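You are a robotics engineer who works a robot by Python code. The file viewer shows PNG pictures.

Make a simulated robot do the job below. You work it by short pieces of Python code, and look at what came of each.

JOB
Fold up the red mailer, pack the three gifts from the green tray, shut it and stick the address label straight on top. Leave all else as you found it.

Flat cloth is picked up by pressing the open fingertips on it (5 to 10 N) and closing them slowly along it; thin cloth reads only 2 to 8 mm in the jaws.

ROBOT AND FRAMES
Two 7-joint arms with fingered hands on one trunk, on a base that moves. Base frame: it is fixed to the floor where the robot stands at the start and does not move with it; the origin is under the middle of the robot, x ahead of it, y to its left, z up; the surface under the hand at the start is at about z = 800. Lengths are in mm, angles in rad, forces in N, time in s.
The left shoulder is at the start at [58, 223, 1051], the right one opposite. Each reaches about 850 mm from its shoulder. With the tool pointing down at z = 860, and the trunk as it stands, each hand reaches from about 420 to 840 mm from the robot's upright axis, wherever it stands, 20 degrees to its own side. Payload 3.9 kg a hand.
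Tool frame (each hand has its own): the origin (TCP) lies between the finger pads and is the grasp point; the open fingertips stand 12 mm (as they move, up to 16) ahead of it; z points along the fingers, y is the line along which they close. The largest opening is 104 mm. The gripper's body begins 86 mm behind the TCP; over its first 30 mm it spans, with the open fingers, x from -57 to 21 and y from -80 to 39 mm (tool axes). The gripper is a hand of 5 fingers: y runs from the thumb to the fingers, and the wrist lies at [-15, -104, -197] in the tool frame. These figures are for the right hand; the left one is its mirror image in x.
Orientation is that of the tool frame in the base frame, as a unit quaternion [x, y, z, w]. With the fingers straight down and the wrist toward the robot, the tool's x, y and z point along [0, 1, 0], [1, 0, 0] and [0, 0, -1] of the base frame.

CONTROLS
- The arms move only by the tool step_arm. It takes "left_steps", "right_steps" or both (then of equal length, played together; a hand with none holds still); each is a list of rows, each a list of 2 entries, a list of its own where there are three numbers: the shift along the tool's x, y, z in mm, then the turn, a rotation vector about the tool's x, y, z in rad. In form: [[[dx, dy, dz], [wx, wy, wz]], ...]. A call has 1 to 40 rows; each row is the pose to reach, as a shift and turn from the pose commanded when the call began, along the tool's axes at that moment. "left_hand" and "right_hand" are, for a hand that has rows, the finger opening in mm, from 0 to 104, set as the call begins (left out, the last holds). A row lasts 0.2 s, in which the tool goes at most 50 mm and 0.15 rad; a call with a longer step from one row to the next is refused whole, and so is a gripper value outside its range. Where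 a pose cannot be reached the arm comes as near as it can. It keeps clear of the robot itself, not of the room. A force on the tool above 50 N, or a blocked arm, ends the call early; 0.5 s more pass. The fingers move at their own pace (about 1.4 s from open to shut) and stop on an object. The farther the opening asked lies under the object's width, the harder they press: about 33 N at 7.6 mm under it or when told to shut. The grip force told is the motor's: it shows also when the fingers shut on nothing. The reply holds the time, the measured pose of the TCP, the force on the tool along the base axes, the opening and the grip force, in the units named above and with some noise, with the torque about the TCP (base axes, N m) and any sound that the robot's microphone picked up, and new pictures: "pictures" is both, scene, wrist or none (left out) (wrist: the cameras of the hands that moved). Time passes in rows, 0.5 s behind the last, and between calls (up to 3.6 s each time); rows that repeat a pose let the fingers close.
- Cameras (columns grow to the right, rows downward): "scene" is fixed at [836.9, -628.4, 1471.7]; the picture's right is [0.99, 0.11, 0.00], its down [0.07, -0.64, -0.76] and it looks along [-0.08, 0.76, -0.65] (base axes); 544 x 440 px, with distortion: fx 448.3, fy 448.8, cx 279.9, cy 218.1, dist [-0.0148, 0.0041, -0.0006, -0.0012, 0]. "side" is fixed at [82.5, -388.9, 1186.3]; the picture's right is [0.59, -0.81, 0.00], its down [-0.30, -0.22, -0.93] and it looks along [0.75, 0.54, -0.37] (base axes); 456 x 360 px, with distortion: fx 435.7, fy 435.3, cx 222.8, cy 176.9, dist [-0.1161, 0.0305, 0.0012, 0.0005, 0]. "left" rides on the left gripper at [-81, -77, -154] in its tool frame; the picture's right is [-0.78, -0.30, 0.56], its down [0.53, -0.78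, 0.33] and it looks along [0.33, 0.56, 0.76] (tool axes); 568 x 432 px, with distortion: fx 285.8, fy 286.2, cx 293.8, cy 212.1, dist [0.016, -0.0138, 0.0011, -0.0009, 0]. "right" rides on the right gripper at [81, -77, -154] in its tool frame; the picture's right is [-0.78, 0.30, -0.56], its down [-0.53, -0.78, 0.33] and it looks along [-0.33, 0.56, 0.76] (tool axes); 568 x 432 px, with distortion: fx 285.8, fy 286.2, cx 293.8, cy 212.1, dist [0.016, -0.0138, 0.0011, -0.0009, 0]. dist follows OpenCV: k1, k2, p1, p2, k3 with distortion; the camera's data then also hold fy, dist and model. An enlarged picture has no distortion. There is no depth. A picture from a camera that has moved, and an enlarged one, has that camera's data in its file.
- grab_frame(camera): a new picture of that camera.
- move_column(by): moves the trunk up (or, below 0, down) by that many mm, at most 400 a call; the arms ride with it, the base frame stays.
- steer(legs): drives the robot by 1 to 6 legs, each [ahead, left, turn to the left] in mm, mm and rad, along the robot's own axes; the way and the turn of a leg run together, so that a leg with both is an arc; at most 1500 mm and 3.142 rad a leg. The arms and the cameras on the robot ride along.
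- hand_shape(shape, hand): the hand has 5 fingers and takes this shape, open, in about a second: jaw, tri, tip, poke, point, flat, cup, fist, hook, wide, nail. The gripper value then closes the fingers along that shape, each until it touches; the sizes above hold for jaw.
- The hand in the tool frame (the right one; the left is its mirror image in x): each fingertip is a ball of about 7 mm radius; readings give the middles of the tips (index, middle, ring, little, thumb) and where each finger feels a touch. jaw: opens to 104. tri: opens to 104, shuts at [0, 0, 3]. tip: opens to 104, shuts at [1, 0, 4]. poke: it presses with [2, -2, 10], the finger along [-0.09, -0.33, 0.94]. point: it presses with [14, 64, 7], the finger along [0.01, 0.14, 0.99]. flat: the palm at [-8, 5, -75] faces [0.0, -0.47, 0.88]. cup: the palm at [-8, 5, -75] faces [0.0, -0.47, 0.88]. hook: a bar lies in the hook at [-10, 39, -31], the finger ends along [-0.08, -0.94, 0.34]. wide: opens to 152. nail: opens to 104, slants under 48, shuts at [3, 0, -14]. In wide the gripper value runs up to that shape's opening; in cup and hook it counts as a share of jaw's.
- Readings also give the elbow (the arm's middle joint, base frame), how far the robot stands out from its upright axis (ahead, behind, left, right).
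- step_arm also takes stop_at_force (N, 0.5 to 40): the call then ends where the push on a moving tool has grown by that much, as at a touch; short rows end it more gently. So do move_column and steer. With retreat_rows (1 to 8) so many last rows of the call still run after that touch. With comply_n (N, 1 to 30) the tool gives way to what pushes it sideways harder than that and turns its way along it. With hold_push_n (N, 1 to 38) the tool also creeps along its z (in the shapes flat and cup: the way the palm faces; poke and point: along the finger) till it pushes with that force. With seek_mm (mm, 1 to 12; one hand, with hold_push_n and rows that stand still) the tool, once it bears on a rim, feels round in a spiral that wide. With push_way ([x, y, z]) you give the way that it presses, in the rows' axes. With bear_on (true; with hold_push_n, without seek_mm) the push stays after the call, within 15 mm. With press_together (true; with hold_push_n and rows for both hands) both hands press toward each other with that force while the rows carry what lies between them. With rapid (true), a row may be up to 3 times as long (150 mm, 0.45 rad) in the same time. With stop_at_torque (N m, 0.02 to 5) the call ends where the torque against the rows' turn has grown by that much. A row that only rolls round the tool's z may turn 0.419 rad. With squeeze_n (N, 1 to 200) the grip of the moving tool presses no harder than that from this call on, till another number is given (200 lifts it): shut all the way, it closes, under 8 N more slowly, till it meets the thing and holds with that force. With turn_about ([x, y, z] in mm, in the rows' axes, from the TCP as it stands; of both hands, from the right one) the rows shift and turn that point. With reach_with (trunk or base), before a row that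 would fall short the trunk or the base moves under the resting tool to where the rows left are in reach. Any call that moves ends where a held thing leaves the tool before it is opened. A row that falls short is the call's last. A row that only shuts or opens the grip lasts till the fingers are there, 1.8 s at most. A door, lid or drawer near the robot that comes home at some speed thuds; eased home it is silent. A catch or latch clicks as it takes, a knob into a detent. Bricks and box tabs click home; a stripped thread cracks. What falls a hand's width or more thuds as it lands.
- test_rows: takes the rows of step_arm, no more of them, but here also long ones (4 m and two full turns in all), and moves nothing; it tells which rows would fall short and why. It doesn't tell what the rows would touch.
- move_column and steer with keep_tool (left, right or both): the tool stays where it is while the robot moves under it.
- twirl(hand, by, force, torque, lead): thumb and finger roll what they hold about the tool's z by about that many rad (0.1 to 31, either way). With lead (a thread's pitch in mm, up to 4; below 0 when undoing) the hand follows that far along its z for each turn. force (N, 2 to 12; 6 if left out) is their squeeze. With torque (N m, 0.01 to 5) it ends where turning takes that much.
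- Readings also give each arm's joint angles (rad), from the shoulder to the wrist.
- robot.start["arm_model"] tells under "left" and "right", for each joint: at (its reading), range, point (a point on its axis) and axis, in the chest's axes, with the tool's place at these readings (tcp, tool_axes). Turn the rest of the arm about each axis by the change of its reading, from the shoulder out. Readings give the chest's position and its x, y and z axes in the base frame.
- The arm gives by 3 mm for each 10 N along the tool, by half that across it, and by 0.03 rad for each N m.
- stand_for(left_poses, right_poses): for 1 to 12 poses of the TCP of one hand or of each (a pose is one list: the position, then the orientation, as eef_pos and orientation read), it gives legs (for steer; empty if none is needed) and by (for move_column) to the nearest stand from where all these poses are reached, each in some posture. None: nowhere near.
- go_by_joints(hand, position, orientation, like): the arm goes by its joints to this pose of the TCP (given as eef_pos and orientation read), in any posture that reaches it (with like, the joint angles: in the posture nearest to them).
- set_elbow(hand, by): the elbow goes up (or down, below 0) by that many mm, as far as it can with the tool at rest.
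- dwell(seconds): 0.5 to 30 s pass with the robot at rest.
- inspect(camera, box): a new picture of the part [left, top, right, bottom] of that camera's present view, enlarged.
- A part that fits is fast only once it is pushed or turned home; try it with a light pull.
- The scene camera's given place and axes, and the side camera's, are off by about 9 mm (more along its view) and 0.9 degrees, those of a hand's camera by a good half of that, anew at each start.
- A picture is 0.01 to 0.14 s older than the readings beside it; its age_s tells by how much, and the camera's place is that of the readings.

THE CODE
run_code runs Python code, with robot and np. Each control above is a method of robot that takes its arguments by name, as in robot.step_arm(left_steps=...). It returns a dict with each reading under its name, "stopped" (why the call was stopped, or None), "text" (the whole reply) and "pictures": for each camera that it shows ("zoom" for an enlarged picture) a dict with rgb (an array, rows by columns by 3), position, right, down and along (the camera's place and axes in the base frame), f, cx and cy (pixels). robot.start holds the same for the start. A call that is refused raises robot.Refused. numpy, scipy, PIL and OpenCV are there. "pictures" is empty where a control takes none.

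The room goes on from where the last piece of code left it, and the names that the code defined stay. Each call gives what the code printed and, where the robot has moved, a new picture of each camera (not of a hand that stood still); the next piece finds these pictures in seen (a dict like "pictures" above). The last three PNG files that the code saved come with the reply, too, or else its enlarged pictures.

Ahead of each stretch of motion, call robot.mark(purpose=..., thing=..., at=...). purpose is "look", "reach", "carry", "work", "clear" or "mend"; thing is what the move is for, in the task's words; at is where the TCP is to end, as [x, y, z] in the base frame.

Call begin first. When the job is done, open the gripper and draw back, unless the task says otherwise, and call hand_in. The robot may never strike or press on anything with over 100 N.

Request:
begin()

```text
The code runs in /workdir/runs/start0.
t: 0.0
left_eef_pos: [541.9, 268.6, 988.8]
left_orientation: [0.708, 0.707, -0.001, -0.001]
left_force: [-0.5, 0.3, -0.6]
left_moment: [-0.01, -0.01, 0.02]
left_gripper_width: 103.7
left_grip_force: 0.2
left_shape: jaw
left_fingertips: [[-6.4, 58.0, 2.3], [11.2, 58.9, 4.2], [28.1, 59.6, 0.2], [42.9, 57.3, -18.8], [0.0, -59.5, 2.2]]
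left_joint angles: [1.335, 0.747, -0.511, 1.874, 0.932, -1.906, 0.618]
left_elbow: [294.3, 435.6, 971.6]
right_eef_pos: [467.2, -190.5, 1018.4]
right_orientation: [0.707, 0.707, -0.001, 0.0]
right_force: [-0.9, 0.4, 0.5]
right_moment: [-0.01, 0.0, 0.04]
right_gripper_width: 103.3
right_grip_force: 0.0
right_shape: jaw
right_fingertips: [[6.8, 58.1, 2.6], [-11.1, 59.0, 4.3], [-27.9, 58.3, 0.1], [-43.3, 57.6, -19.2], [-0.1, -58.2, 1.6]]
right_joint angles: [1.653, 0.792, -0.846, 2.114, -1.934, 1.937, -2.072]
right_elbow: [298.8, -445.9, 1041.4]
trunk travel left (down, up): [-175.0, 216.0]
robot x, y, heading: [-0.1, 1.4, -0.0]
stands out: [617.0, 423.0, 519.0, 522.0]
chest position: [20.0, 0.7, 1055.5]
chest axes: [[0.9857, 0.0, -0.1686], [0.0, 1.0, -0.0002], [0.1686, 0.0002, 0.9857]]
at 0 s; pictures: scene, right, left, side
```

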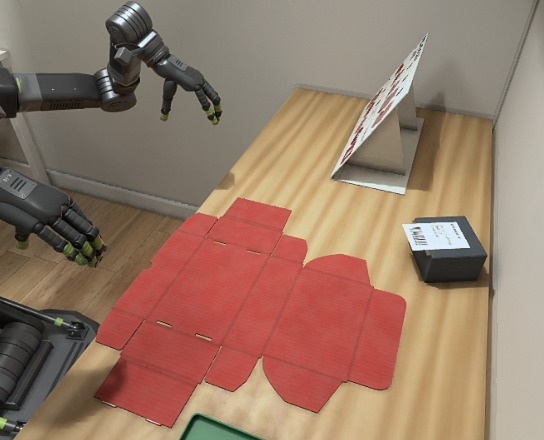

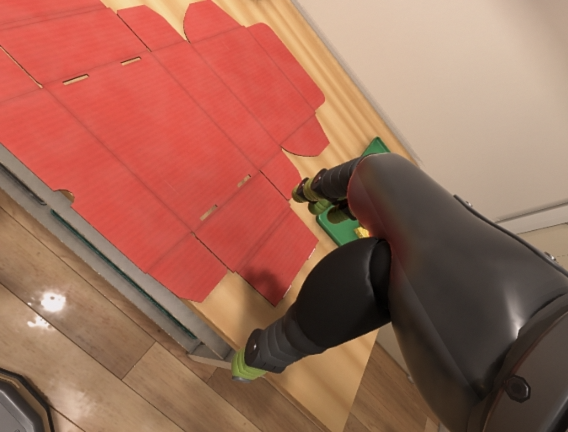

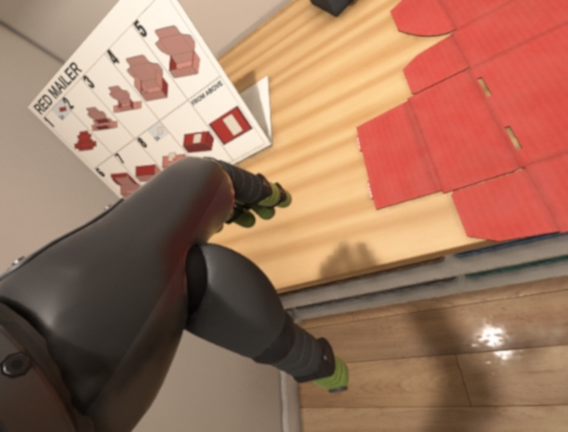

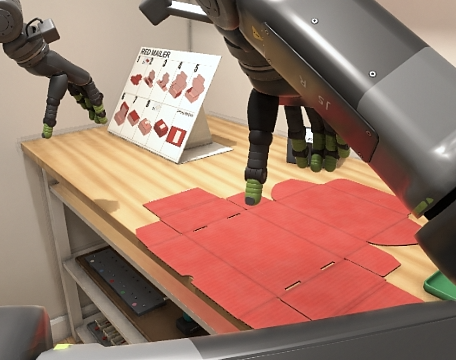

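```python
from PIL import Image
import cv2
print(robot.start.keys())
print(robot.start['arm_model'])
for k,v in robot.start['pictures'].items():
    print(k,{a:b for a,b in v.items() if a!='rgb'})
def sv(p,name): Image.fromarray(p['rgb']).save(name)
r=robot.inspect(camera='side',box=[100,40,230,170]); sv(r['pictures']['zoom'],'a.png'); print(r['pictures']['zoom']['rgb'].shape)
r=robot.inspect(camera='left',box=[20,0,280,200]); sv(r['pictures']['zoom'],'b.png')
r=robot.inspect(camera='scene',box=[80,180,420,440]); sv(r['pictures']['zoom'],'c.png')
print(r['text'])
```

```text
dict_keys(['stopped', 'text', 't', 'left_eef_pos', 'left_orientation', 'left_force', 'left_moment', 'left_gripper_width', 'left_grip_force', 'left_shape', 'left_fingertips', 'left_joint angles', 'left_elbow', 'right_eef_pos', 'right_orientation', 'right_force', 'right_moment', 'right_gripper_width', 'right_grip_force', 'right_shape', 'right_fingertips', 'right_joint angles', 'right_elbow', 'trunk travel left (down, up)', 'robot x, y, heading', 'stands out', 'chest position', 'chest axes', 'pictures', 'arm_model'])
{'left': {'at': [1.33483, 0.74718, -0.51191, 1.87518, 0.93113, -1.9059, 0.61697], 'range': [[-1.15192, 2.96706], [-0.40143, 2.56563], [-2.56563, 2.56563], [0.03491, 2.51327], [-2.86234, 2.86234], [-2.00713, 2.00713], [-3.00197, 3.00197]], 'point': [[37.7, 153.4, 0.4], [37.7, 222.9, 0.4], [107.9, 289.7, -16.3], [282.0, 438.3, -39.9], [326.7, 396.2, 37.6], [385.9, 283.9, 199.3], [425.9, 283.9, 161.6]], 'axis': [[0.0, -1.0, -0.0002], [0.2319, -0.0002, 0.9727], [-0.7136, -0.6796, 0.17], [0.4628, -0.6395, -0.6139], [-0.2879, 0.5466, -0.7864], [-0.3964, -0.8155, -0.4217], [-0.7286, -0.0001, 0.685]], 'slides': [False, False, False, False, False, False, False], 'tcp': [522.2, 268.9, 22.6], 'tool_axes':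 [[0.0001, 1.0, 0.0002], [0.9855, -0.0001, 0.1696], [0.1696, 0.0002, -0.9855]]}, 'right': {'at': [1.65283, 0.79255, -0.84736, 2.11377, -1.93382, 1.93749, -2.0724], 'range': [[-1.15192, 2.96706], [-0.40143, 2.56563], [-2.56563, 2.56563], [0.03491, 2.51327], [-2.86234, 2.86234], [-2.00713, 2.00713], [-3.00197, 3.00197]], 'point': [[37.7, -153.7, 0.3], [37.7, -223.2, 0.3], [106.5, -293.2, 6.1], [276.5, -446.0, 33.7], [297.8, -373.6, 97.4], [307.4, -205.3, 215.2], [347.4, -205.3, 177.5]], 'axis': [[0.0, -1.0, -0.0002], [0.084, 0.0002, -0.9965], [0.6996, -0.7121, 0.0588], [-0.5327, -0.4649, 0.7072], [0.0463, 0.8184, 0.5728], [-0.6008, 0.481, -0.6386], [0.7285, 0.0003, -0.6851]], 'slides': [False, False, False, False, False, False, False], 'tcp': [443.7, -190.2, 38.5], 'tool_axes': [[-0.0001, 1.0, 0.0003], [0.9855, 0.0001, 0.1695], [0.1695, 0.0003, -0.9855]]}}
scene {'position': array([ 836.9, -628.4, 1471.7]), 'right': array([0.9939, 0.11  , 0.    ]), 'down': array([ 0.0713, -0.6447, -0.7611]), 'along': array([-0.0837,  0.7565, -0.6486]), 'f': 448.3, 'cx': 279.9, 'cy': 218.1, 'fy': 448.8, 'dist': array([-0.0148,  0.0041, -0.0006, -0.0012,  0.    ]), 'model': 'radial', 'age_s': 0.074}
right {'position': array([ 390.4, -108.4, 1172.2]), 'right': array([ 0.297 , -0.7761,  0.5563]), 'down': array([-0.7769, -0.5352, -0.3317]), 'along': array([ 0.5551, -0.3337, -0.7619]), 'f': 285.8, 'cx': 293.8, 'cy': 212.1, 'fy': 286.2, 'dist': array([ 0.016 , -0.0138,  0.0011, -0.0009,  0.    ]), 'model': 'radial', 'age_s': 0.049}
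left {'position': array([ 464.4,  188.7, 1143.3]), 'right': array([-0.2974, -0.7761, -0.5561]), 'down': array([-0.7771,  0.5351, -0.3313]), 'along': array([ 0.5547,  0.3336, -0.7623]), 'f': 285.8, 'cx': 293.8, 'cy': 212.1, 'fy': 286.2, 'dist': array([ 0.016 , -0.0138,  0.0011, -0.0009,  0.    ]), 'model': 'radial', 'age_s': 0.022}
side {'position': array([  82.5, -388.9, 1186.3]), 'right': array([ 0.5861, -0.8102,  0.    ]), 'down': array([-0.301 , -0.2178, -0.9284]), 'along': array([ 0.7522,  0.5442, -0.3715]), 'f': 435.7, 'cx': 222.8, 'cy': 176.9, 'fy': 435.3, 'dist': array([-0.1161,  0.0305,  0.0012,  0.0005,  0.    ]), 'model': 'radial', 'age_s': 0.086}
(360, 456, 3)
1.59 times; it has an f, cx and cy of its own
at 0 s; pictures: a.png, b.png, c.png
```

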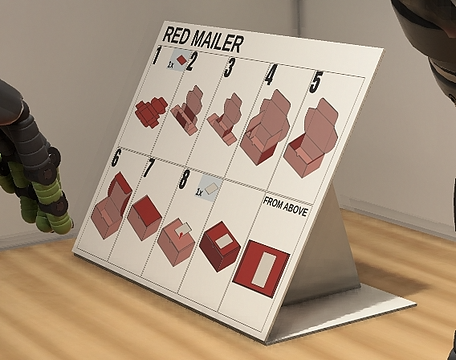

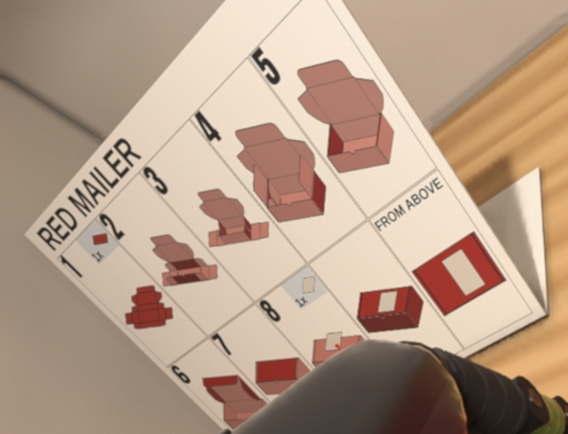

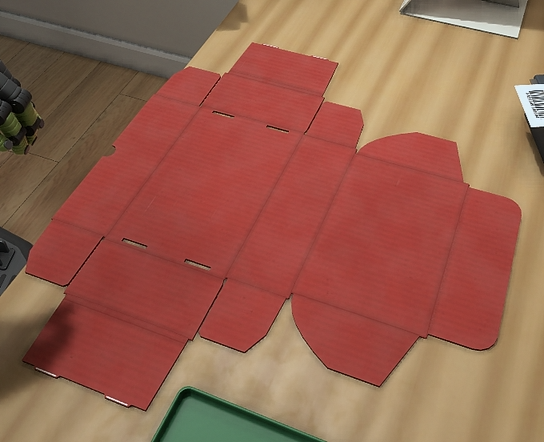

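```python
def zoom(cam,box,name,scale=2):
    r=robot.inspect(camera=cam,box=box); p=r['pictures']['zoom']
    im=Image.fromarray(p['rgb']); 
    if scale!=1: im=im.resize((int(im.width*scale),int(im.height*scale)),Image.LANCZOS)
    im.save(name); return p
p1=zoom('left',[70,75,150,155],'a.png')
p2=zoom('left',[115,15,215,115],'b.png')
p3=zoom('left',[105,100,265,200],'c.png')
```

```text
at 0 s; pictures: a.png, b.png, c.png
```

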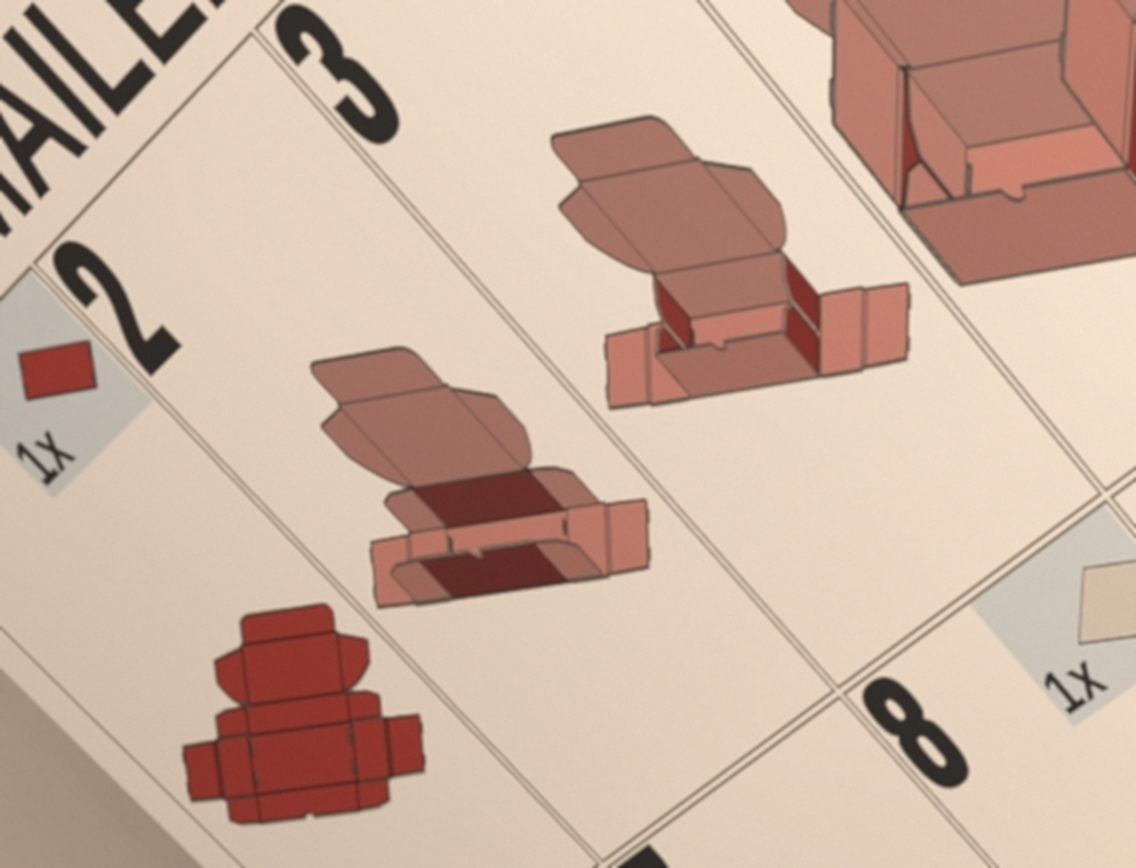

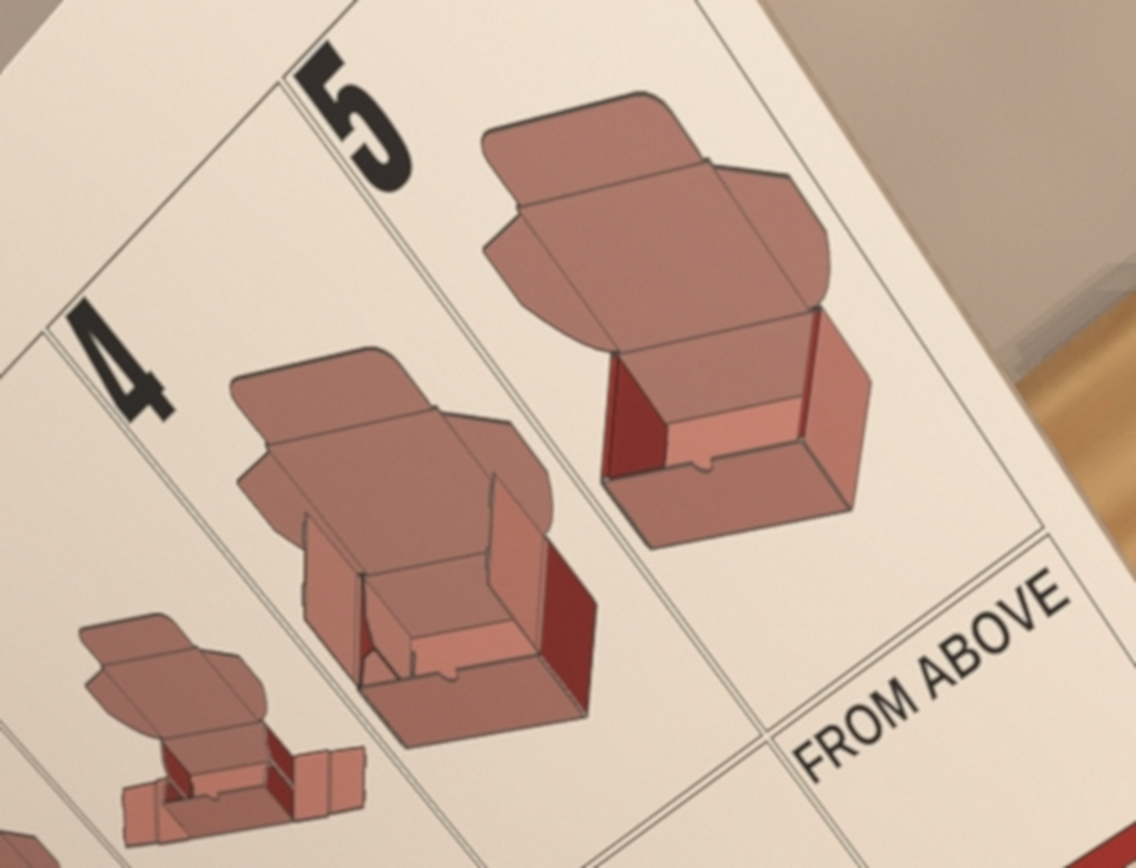

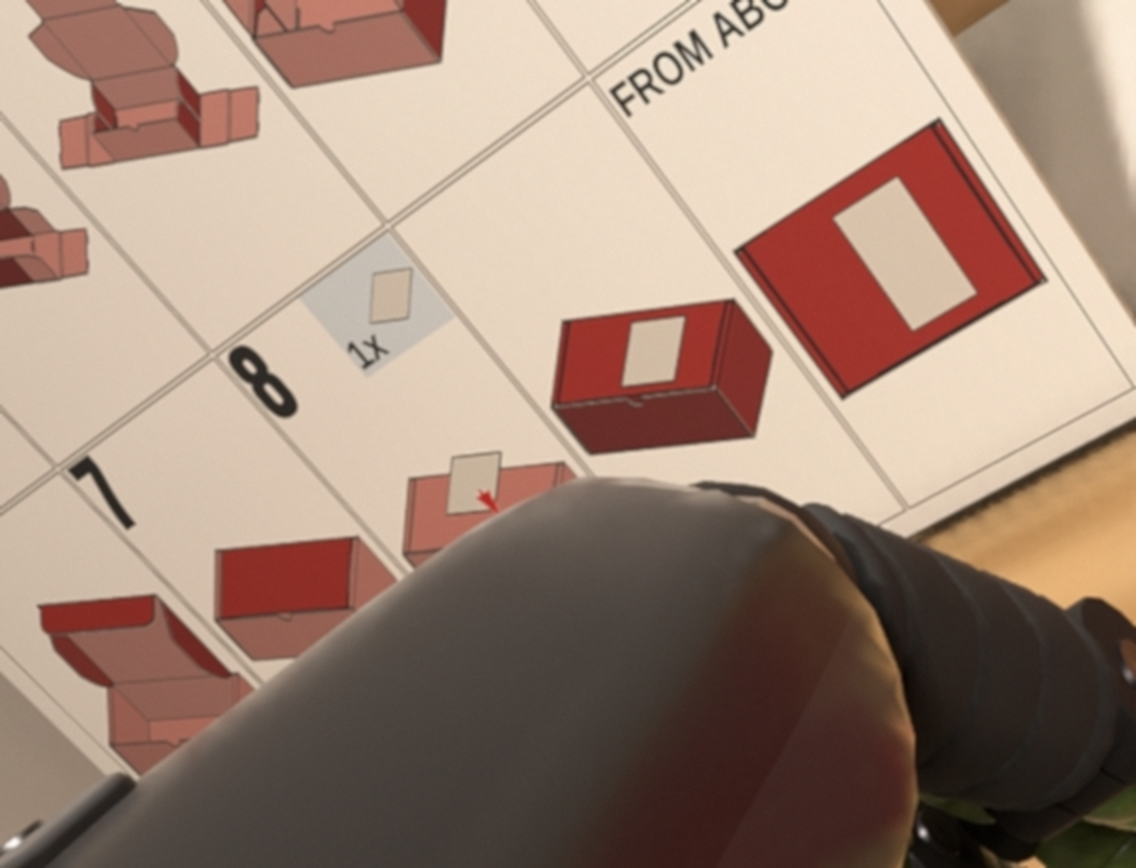

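```python
p1=zoom('side',[108,90,158,140],'a.png')
p2=zoom('side',[145,100,200,155],'b.png')
p3=zoom('scene',[395,200,495,290],'c.png')
```

```text
at 0 s; pictures: a.png, b.png, c.png
```

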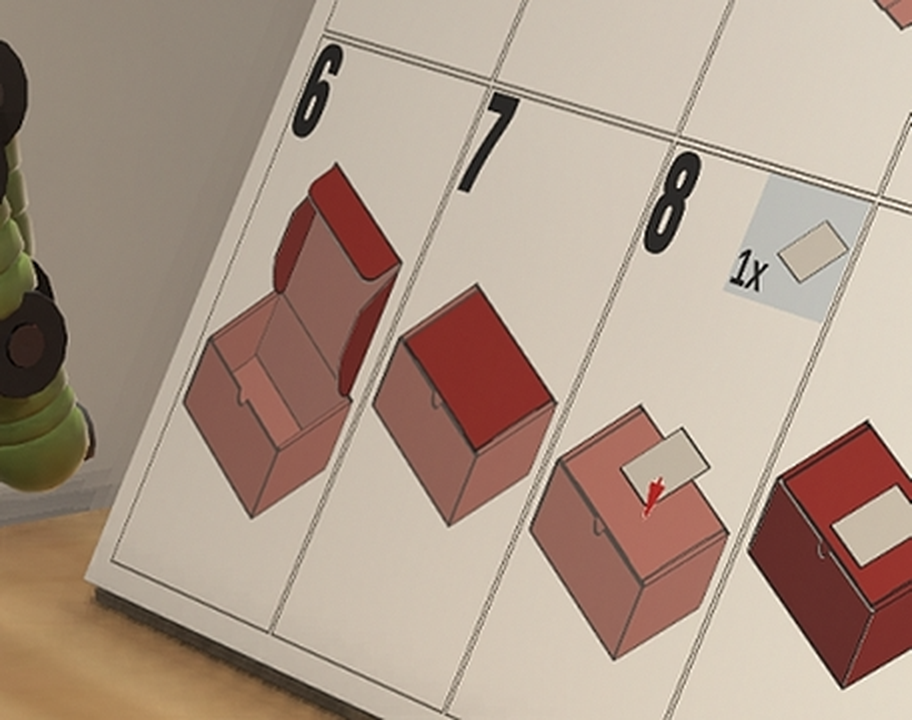

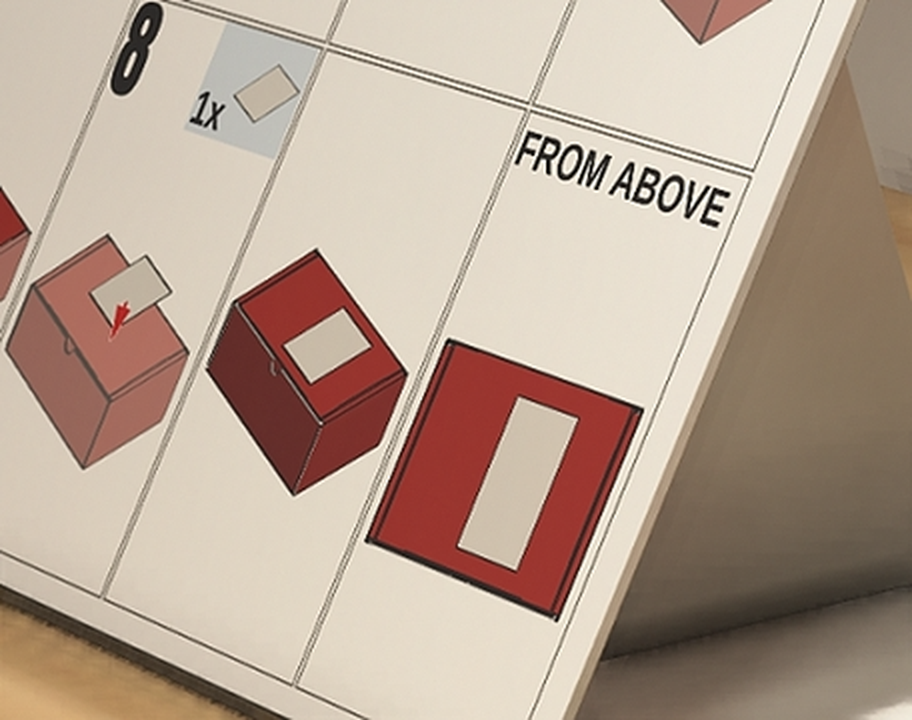

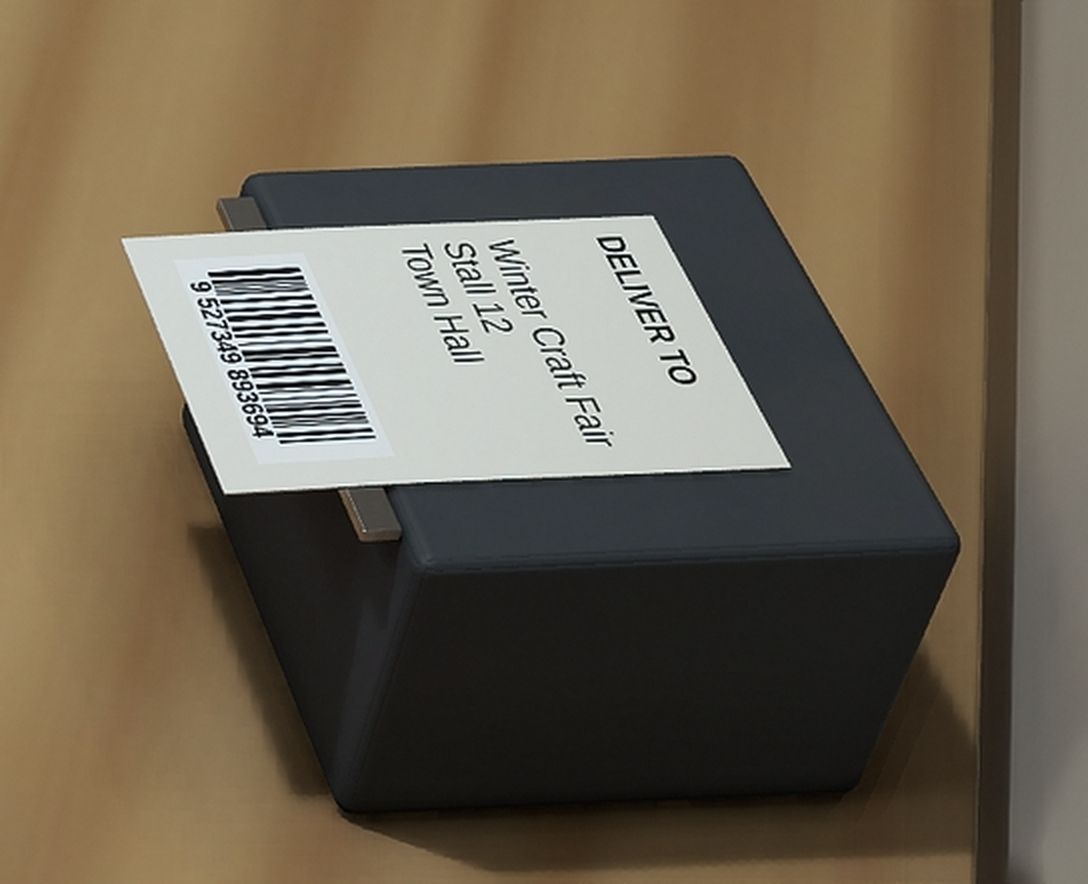

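```python
from scipy.spatial.transform import Rotation as Rot
import pickle
def K(p): return np.array([[p['f'],0,p['cx']],[0,p.get('fy',p['f']),p['cy']],[0,0,1]])
def Rc(p): return np.array([p['right'],p['down'],p['along']])
def dist(p): return np.array(p.get('dist',np.zeros(5)),float)
def ray(p,uv):
    n=cv2.undistortPoints(np.array([[uv]],float),K(p),dist(p))[0,0]
    d=Rc(p).T@np.array([n[0],n[1],1]); return np.array(p['position'],float),d/np.linalg.norm(d)
def onz(p,uv,z):
    o,d=ray(p,uv); return o+d*(z-o[2])/d[2]
def proj(p,P):
    P=np.atleast_2d(np.array(P,float)); c=(P-p['position'])@Rc(p).T
    uv,_=cv2.projectPoints(c,np.zeros(3),np.zeros(3),K(p),dist(p)); return uv[:,0]
def tri(*obs):
    A=np.zeros((3,3));b=np.zeros(3)
    for p,uv in obs:
        o,d=ray(p,uv);M=np.eye(3)-np.outer(d,d);A+=M;b+=M@o
    P=np.linalg.solve(A,b)
    res=[np.linalg.norm(np.cross(P-ray(p,uv)[0],ray(p,uv)[1])) for p,uv in obs]
    return P,np.round(res,1)
def ortho(p,z,xr,yr,s=2.0,grid=50):
    # picture up = +x, picture right = -y
    xs=np.arange(xr[1],xr[0],-1/s); ys=np.arange(yr[1],yr[0],-1/s)
    X,Y=np.meshgrid(xs,ys,indexing='ij')
    P=np.stack([X,Y,np.full_like(X,z)],-1).reshape(-1,3)
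    c=(P-p['position'])@Rc(p).T
    x=c[:,0]/c[:,2];y=c[:,1]/c[:,2];k=dist(p);r2=x*x+y*y
    f=1+k[0]*r2+k[1]*r2*r2
    xd=x*f+2*k[2]*x*y+k[3]*(r2+2*x*x);yd=y*f+k[2]*(r2+2*y*y)+2*k[3]*x*y
    u=(xd*p['f']+p['cx']).reshape(X.shape).astype(np.float32);v=(yd*p.get('fy',p['f'])+p['cy']).reshape(X.shape).astype(np.float32)
    u[(c[:,2]<=0).reshape(X.shape)]=-10
    im=cv2.remap(np.ascontiguousarray(p['rgb']),u,v,cv2.INTER_CUBIC)
    if grid:
        for gx in np.arange(np.ceil(xr[0]/grid)*grid,xr[1],grid):
            r=int((xr[1]-gx)*s); cv2.line(im,(0,r),(12,r),(255,255,0),1); cv2.putText(im,str(int(gx)),(14,r+4),0,0.4,(255,255,0),1)
            for gy in np.arange(np.ceil(yr[0]/grid)*grid,yr[1],grid):
                cc=int((yr[1]-gy)*s); cv2.drawMarker(im,(cc,r),(0,255,255),cv2.MARKER_CROSS,6,1)
        for gy in np.arange(np.ceil(yr[0]/grid)*grid,yr[1],grid):
            cc=int((yr[1]-gy)*s); cv2.putText(im,str(int(gy)),(cc-14,14),0,0.4,(255,255,0),1)
    return im
S0=robot.start['pictures']
zs=robot.inspect(camera='scene',box=[80,180,420,440])['pictures']['zoom']
Image.fromarray(ortho(zs,801,(480,1060),(-330,330),1.6)).save('a.png')
Image.fromarray(ortho(S0['right'],801,(480,1060),(-480,180),1.6)).save('b.png')
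Image.fromarray(ortho(S0['left'],801,(480,1060),(-130,530),1.6)).save('c.png')
```

```text
at 0 s; pictures: a.png, b.png, c.png
```

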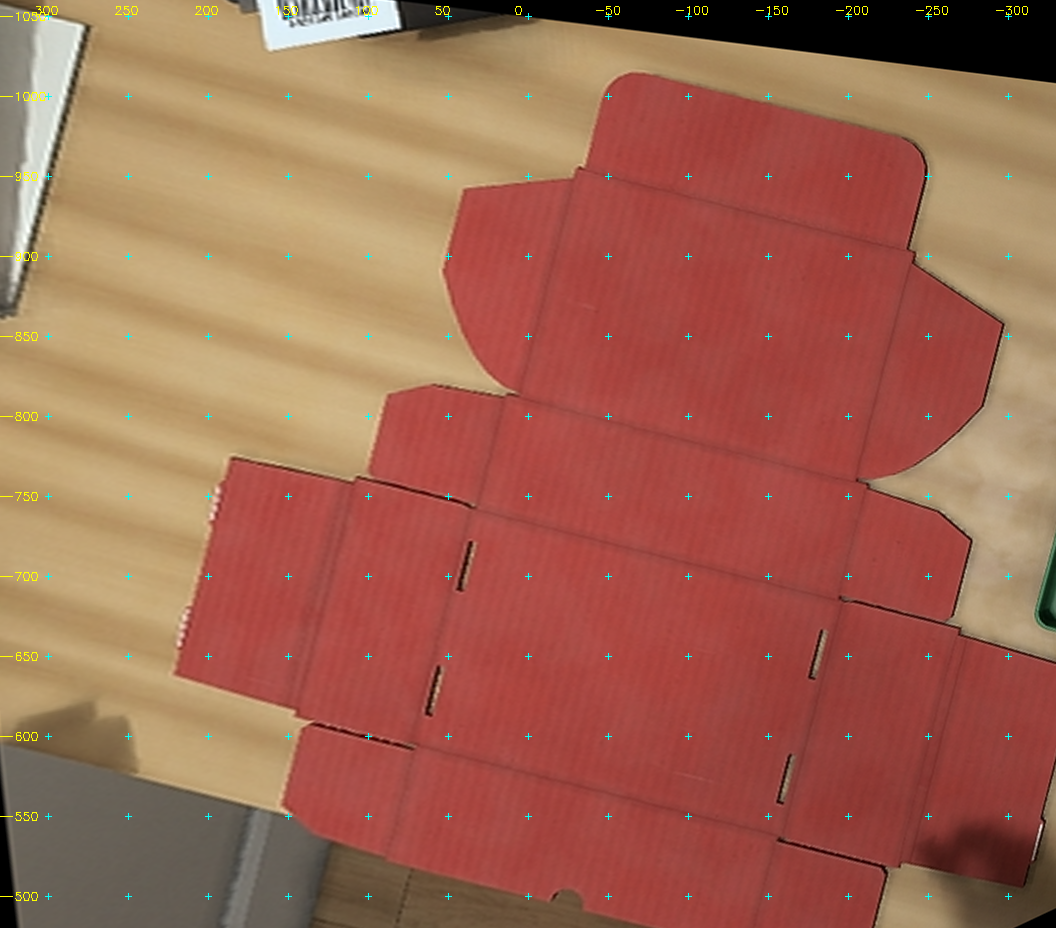

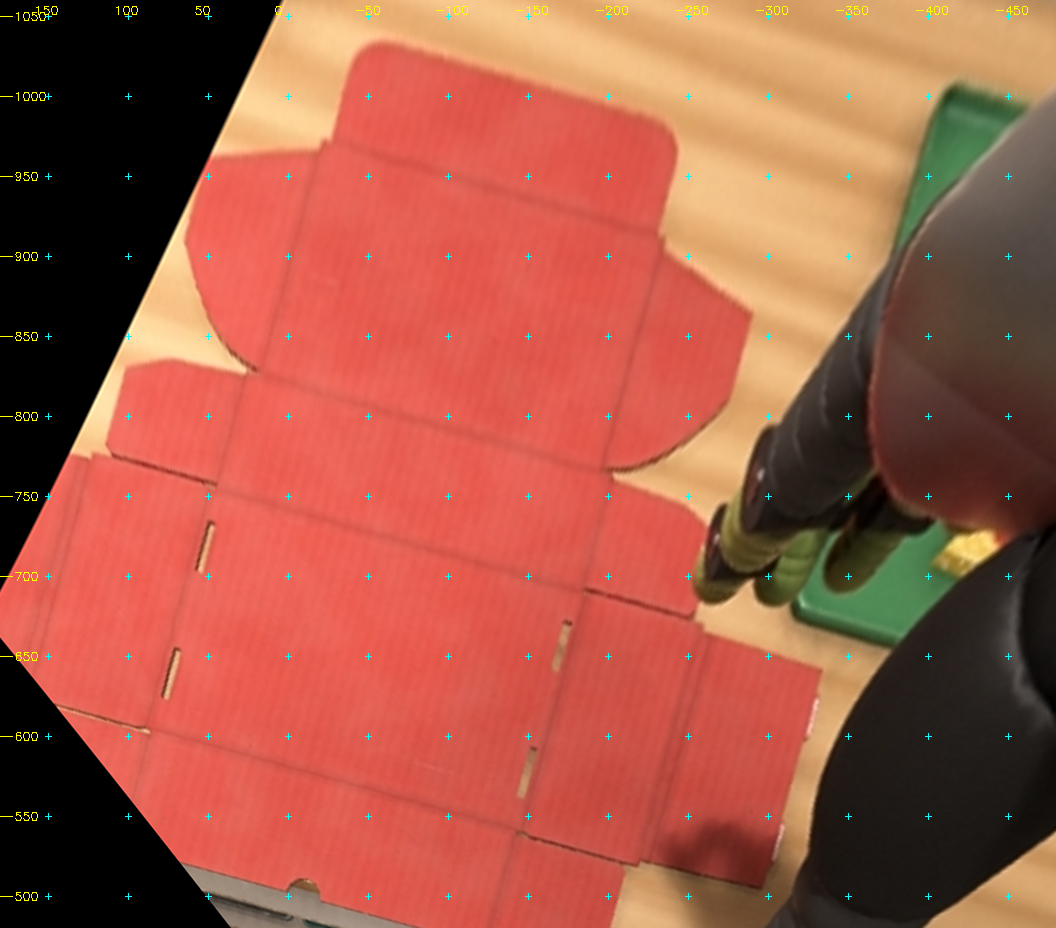

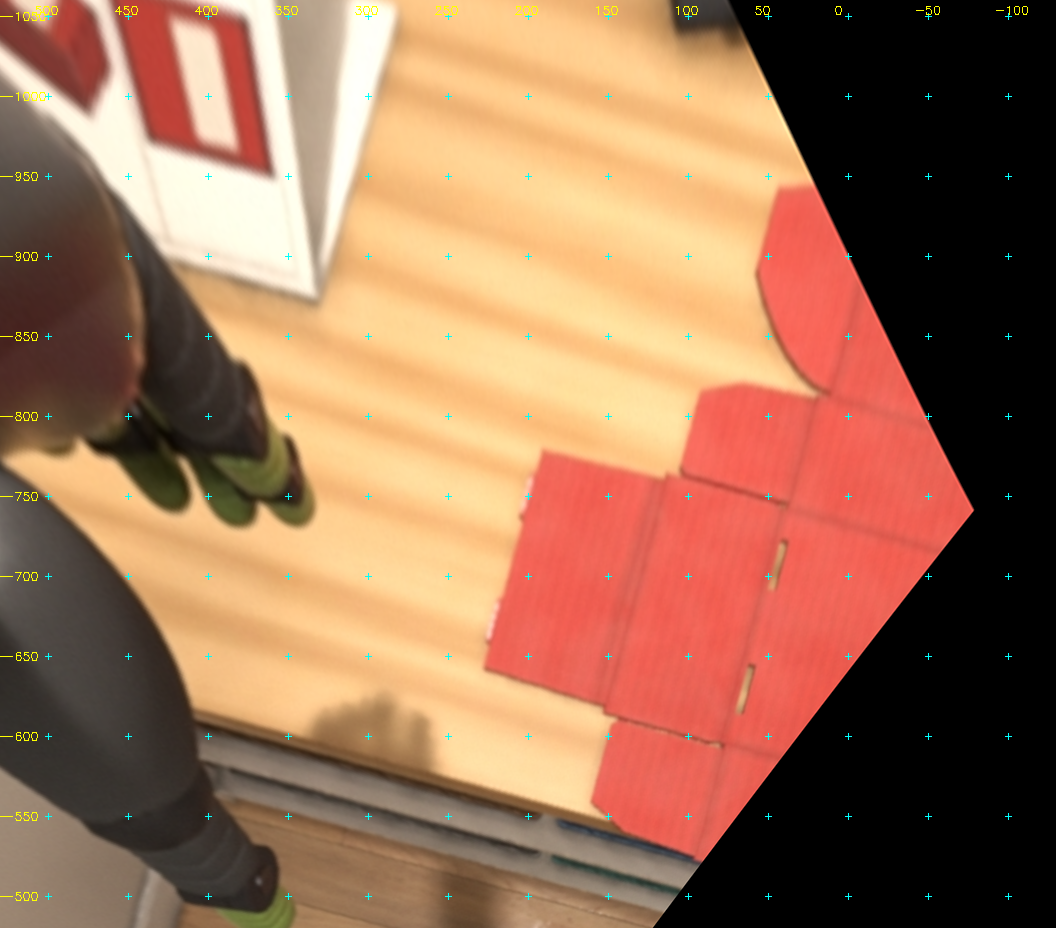

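```python
p1=zoom('side',[125,180,245,275],'a.png')
p2=zoom('side',[170,250,310,345],'b.png')
p3=zoom('side',[300,190,456,320],'c.png')
```

```text
at 0 s; pictures: a.png, b.png, c.png
```

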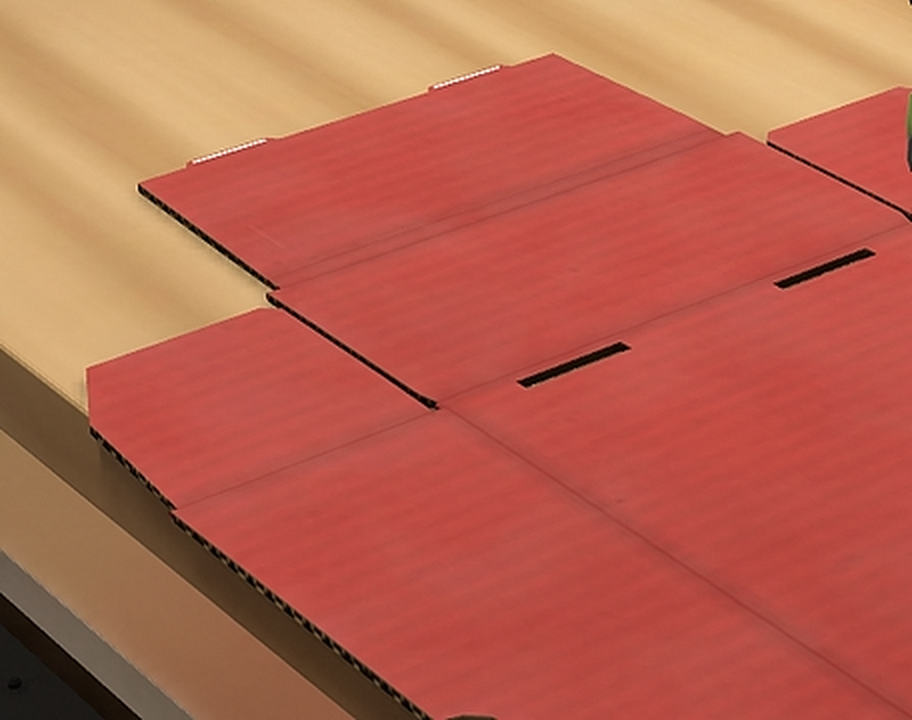

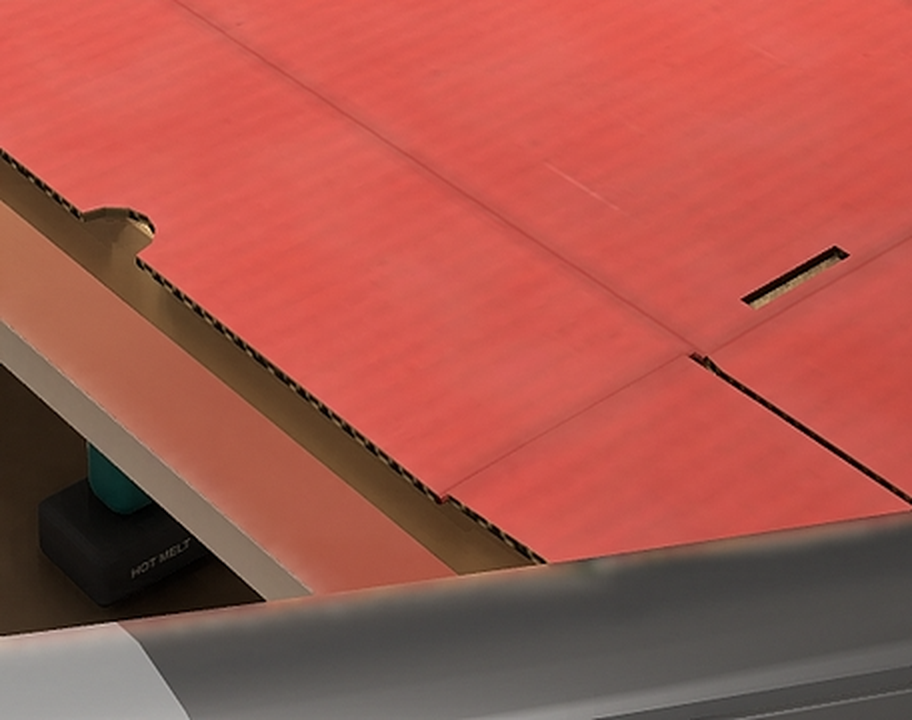

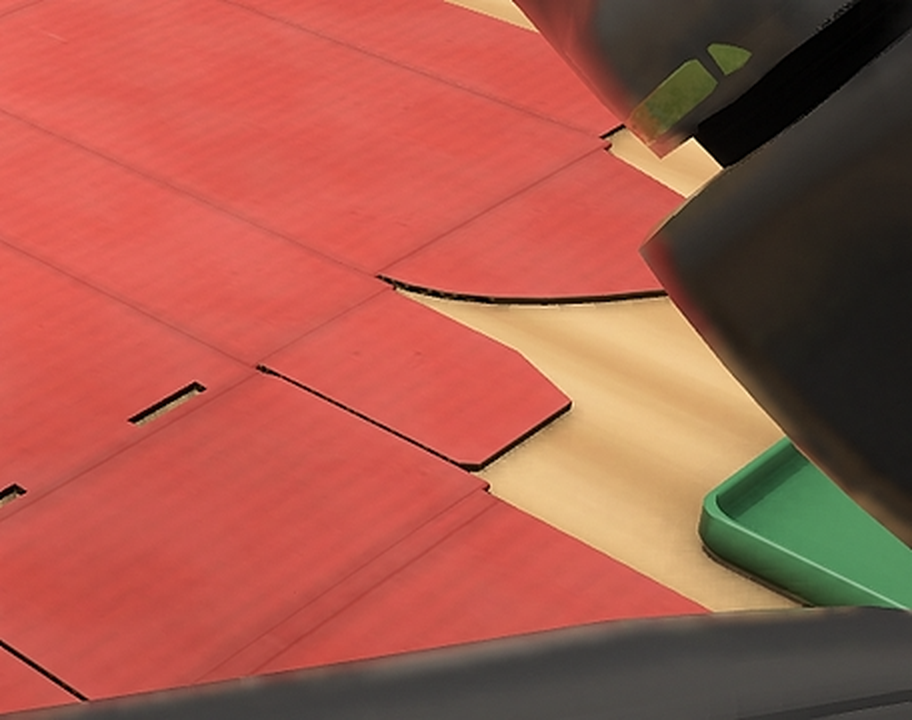

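```python
p1=zoom('scene',[85,310,245,440],'a.png')
p2=zoom('scene',[230,300,410,440],'b.png')
p3=zoom('right',[250,120,410,260],'c.png')
```

```text
at 0 s; pictures: a.png, b.png, c.png
```

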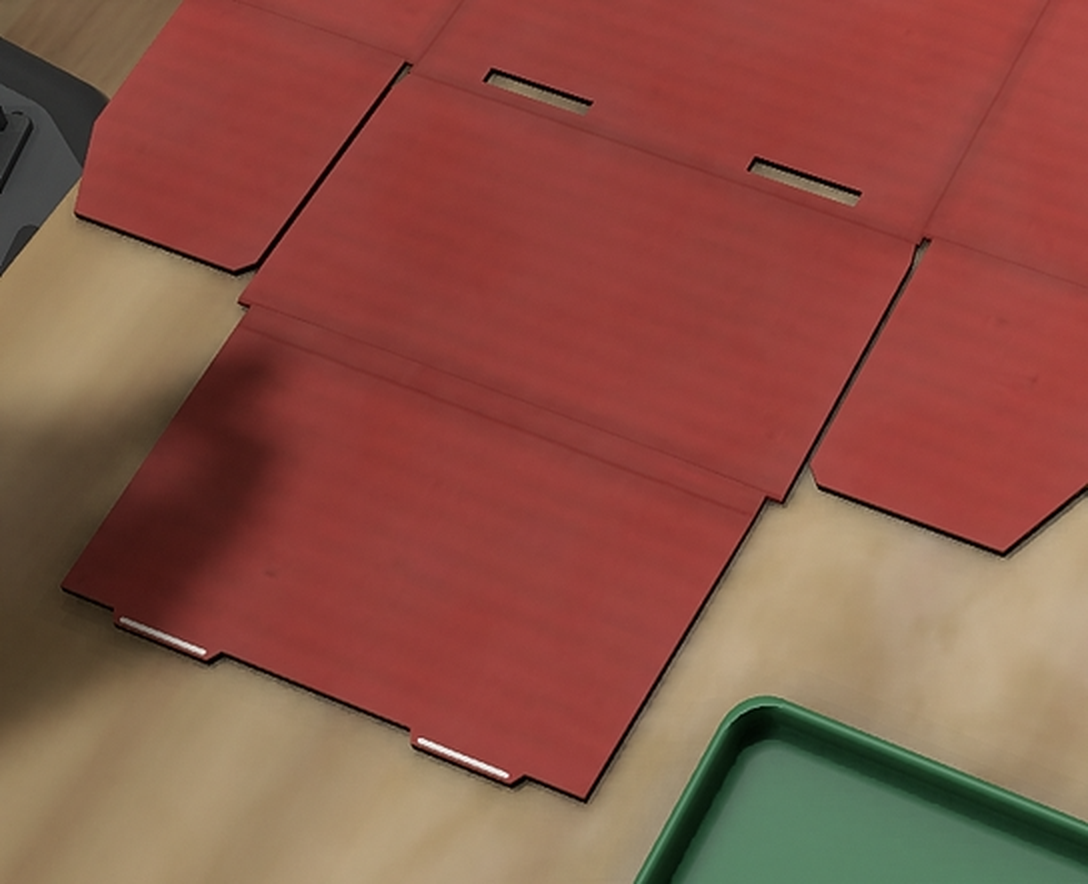

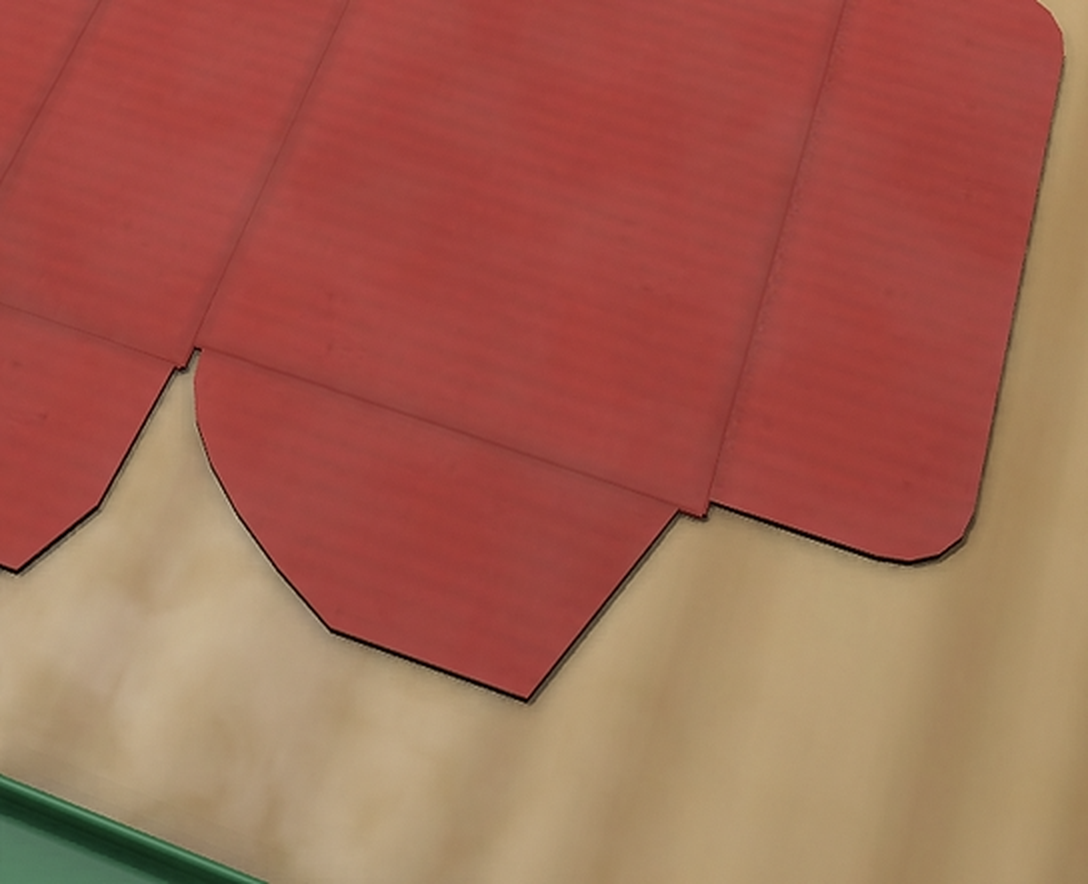

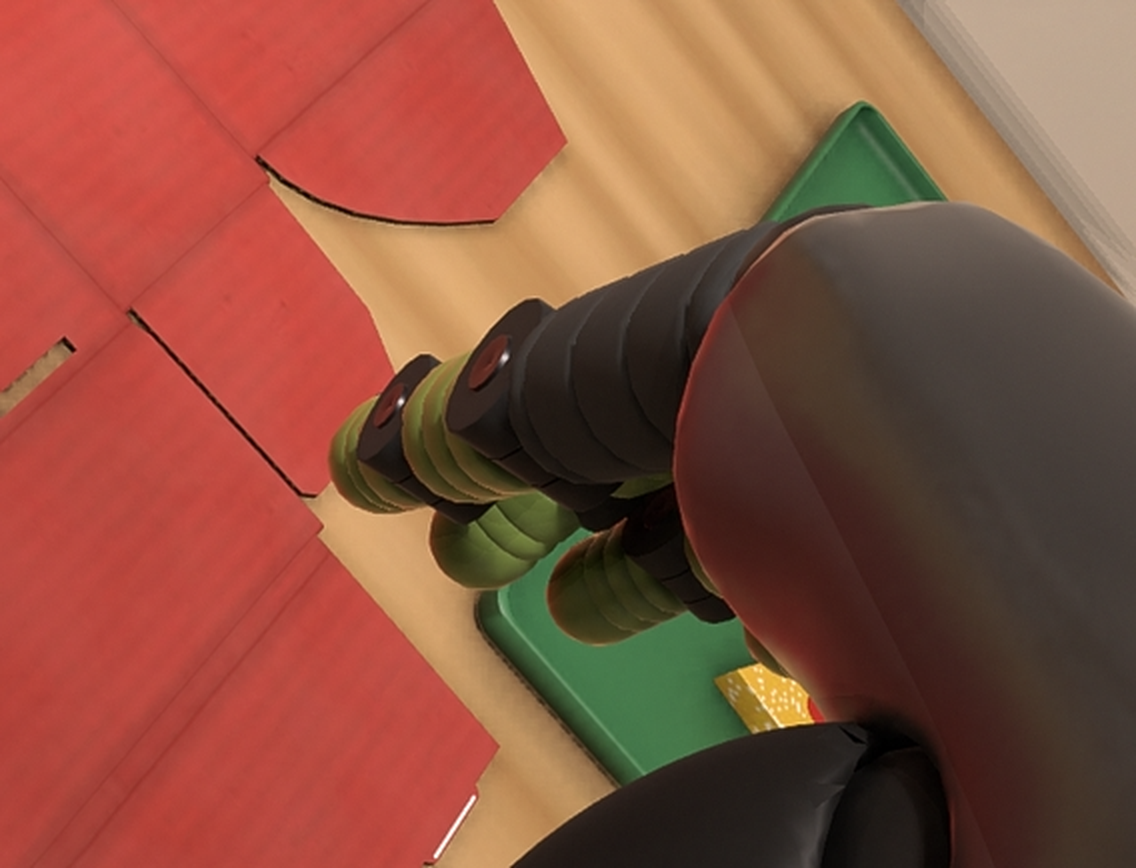

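```python
p1=zoom('right',[205,325,300,397],'a.png')
p2=zoom('left',[275,330,370,402],'b.png')
p3=zoom('scene',[150,65,240,138],'c.png')
```

```text
at 0 s; pictures: a.png, b.png, c.png
```

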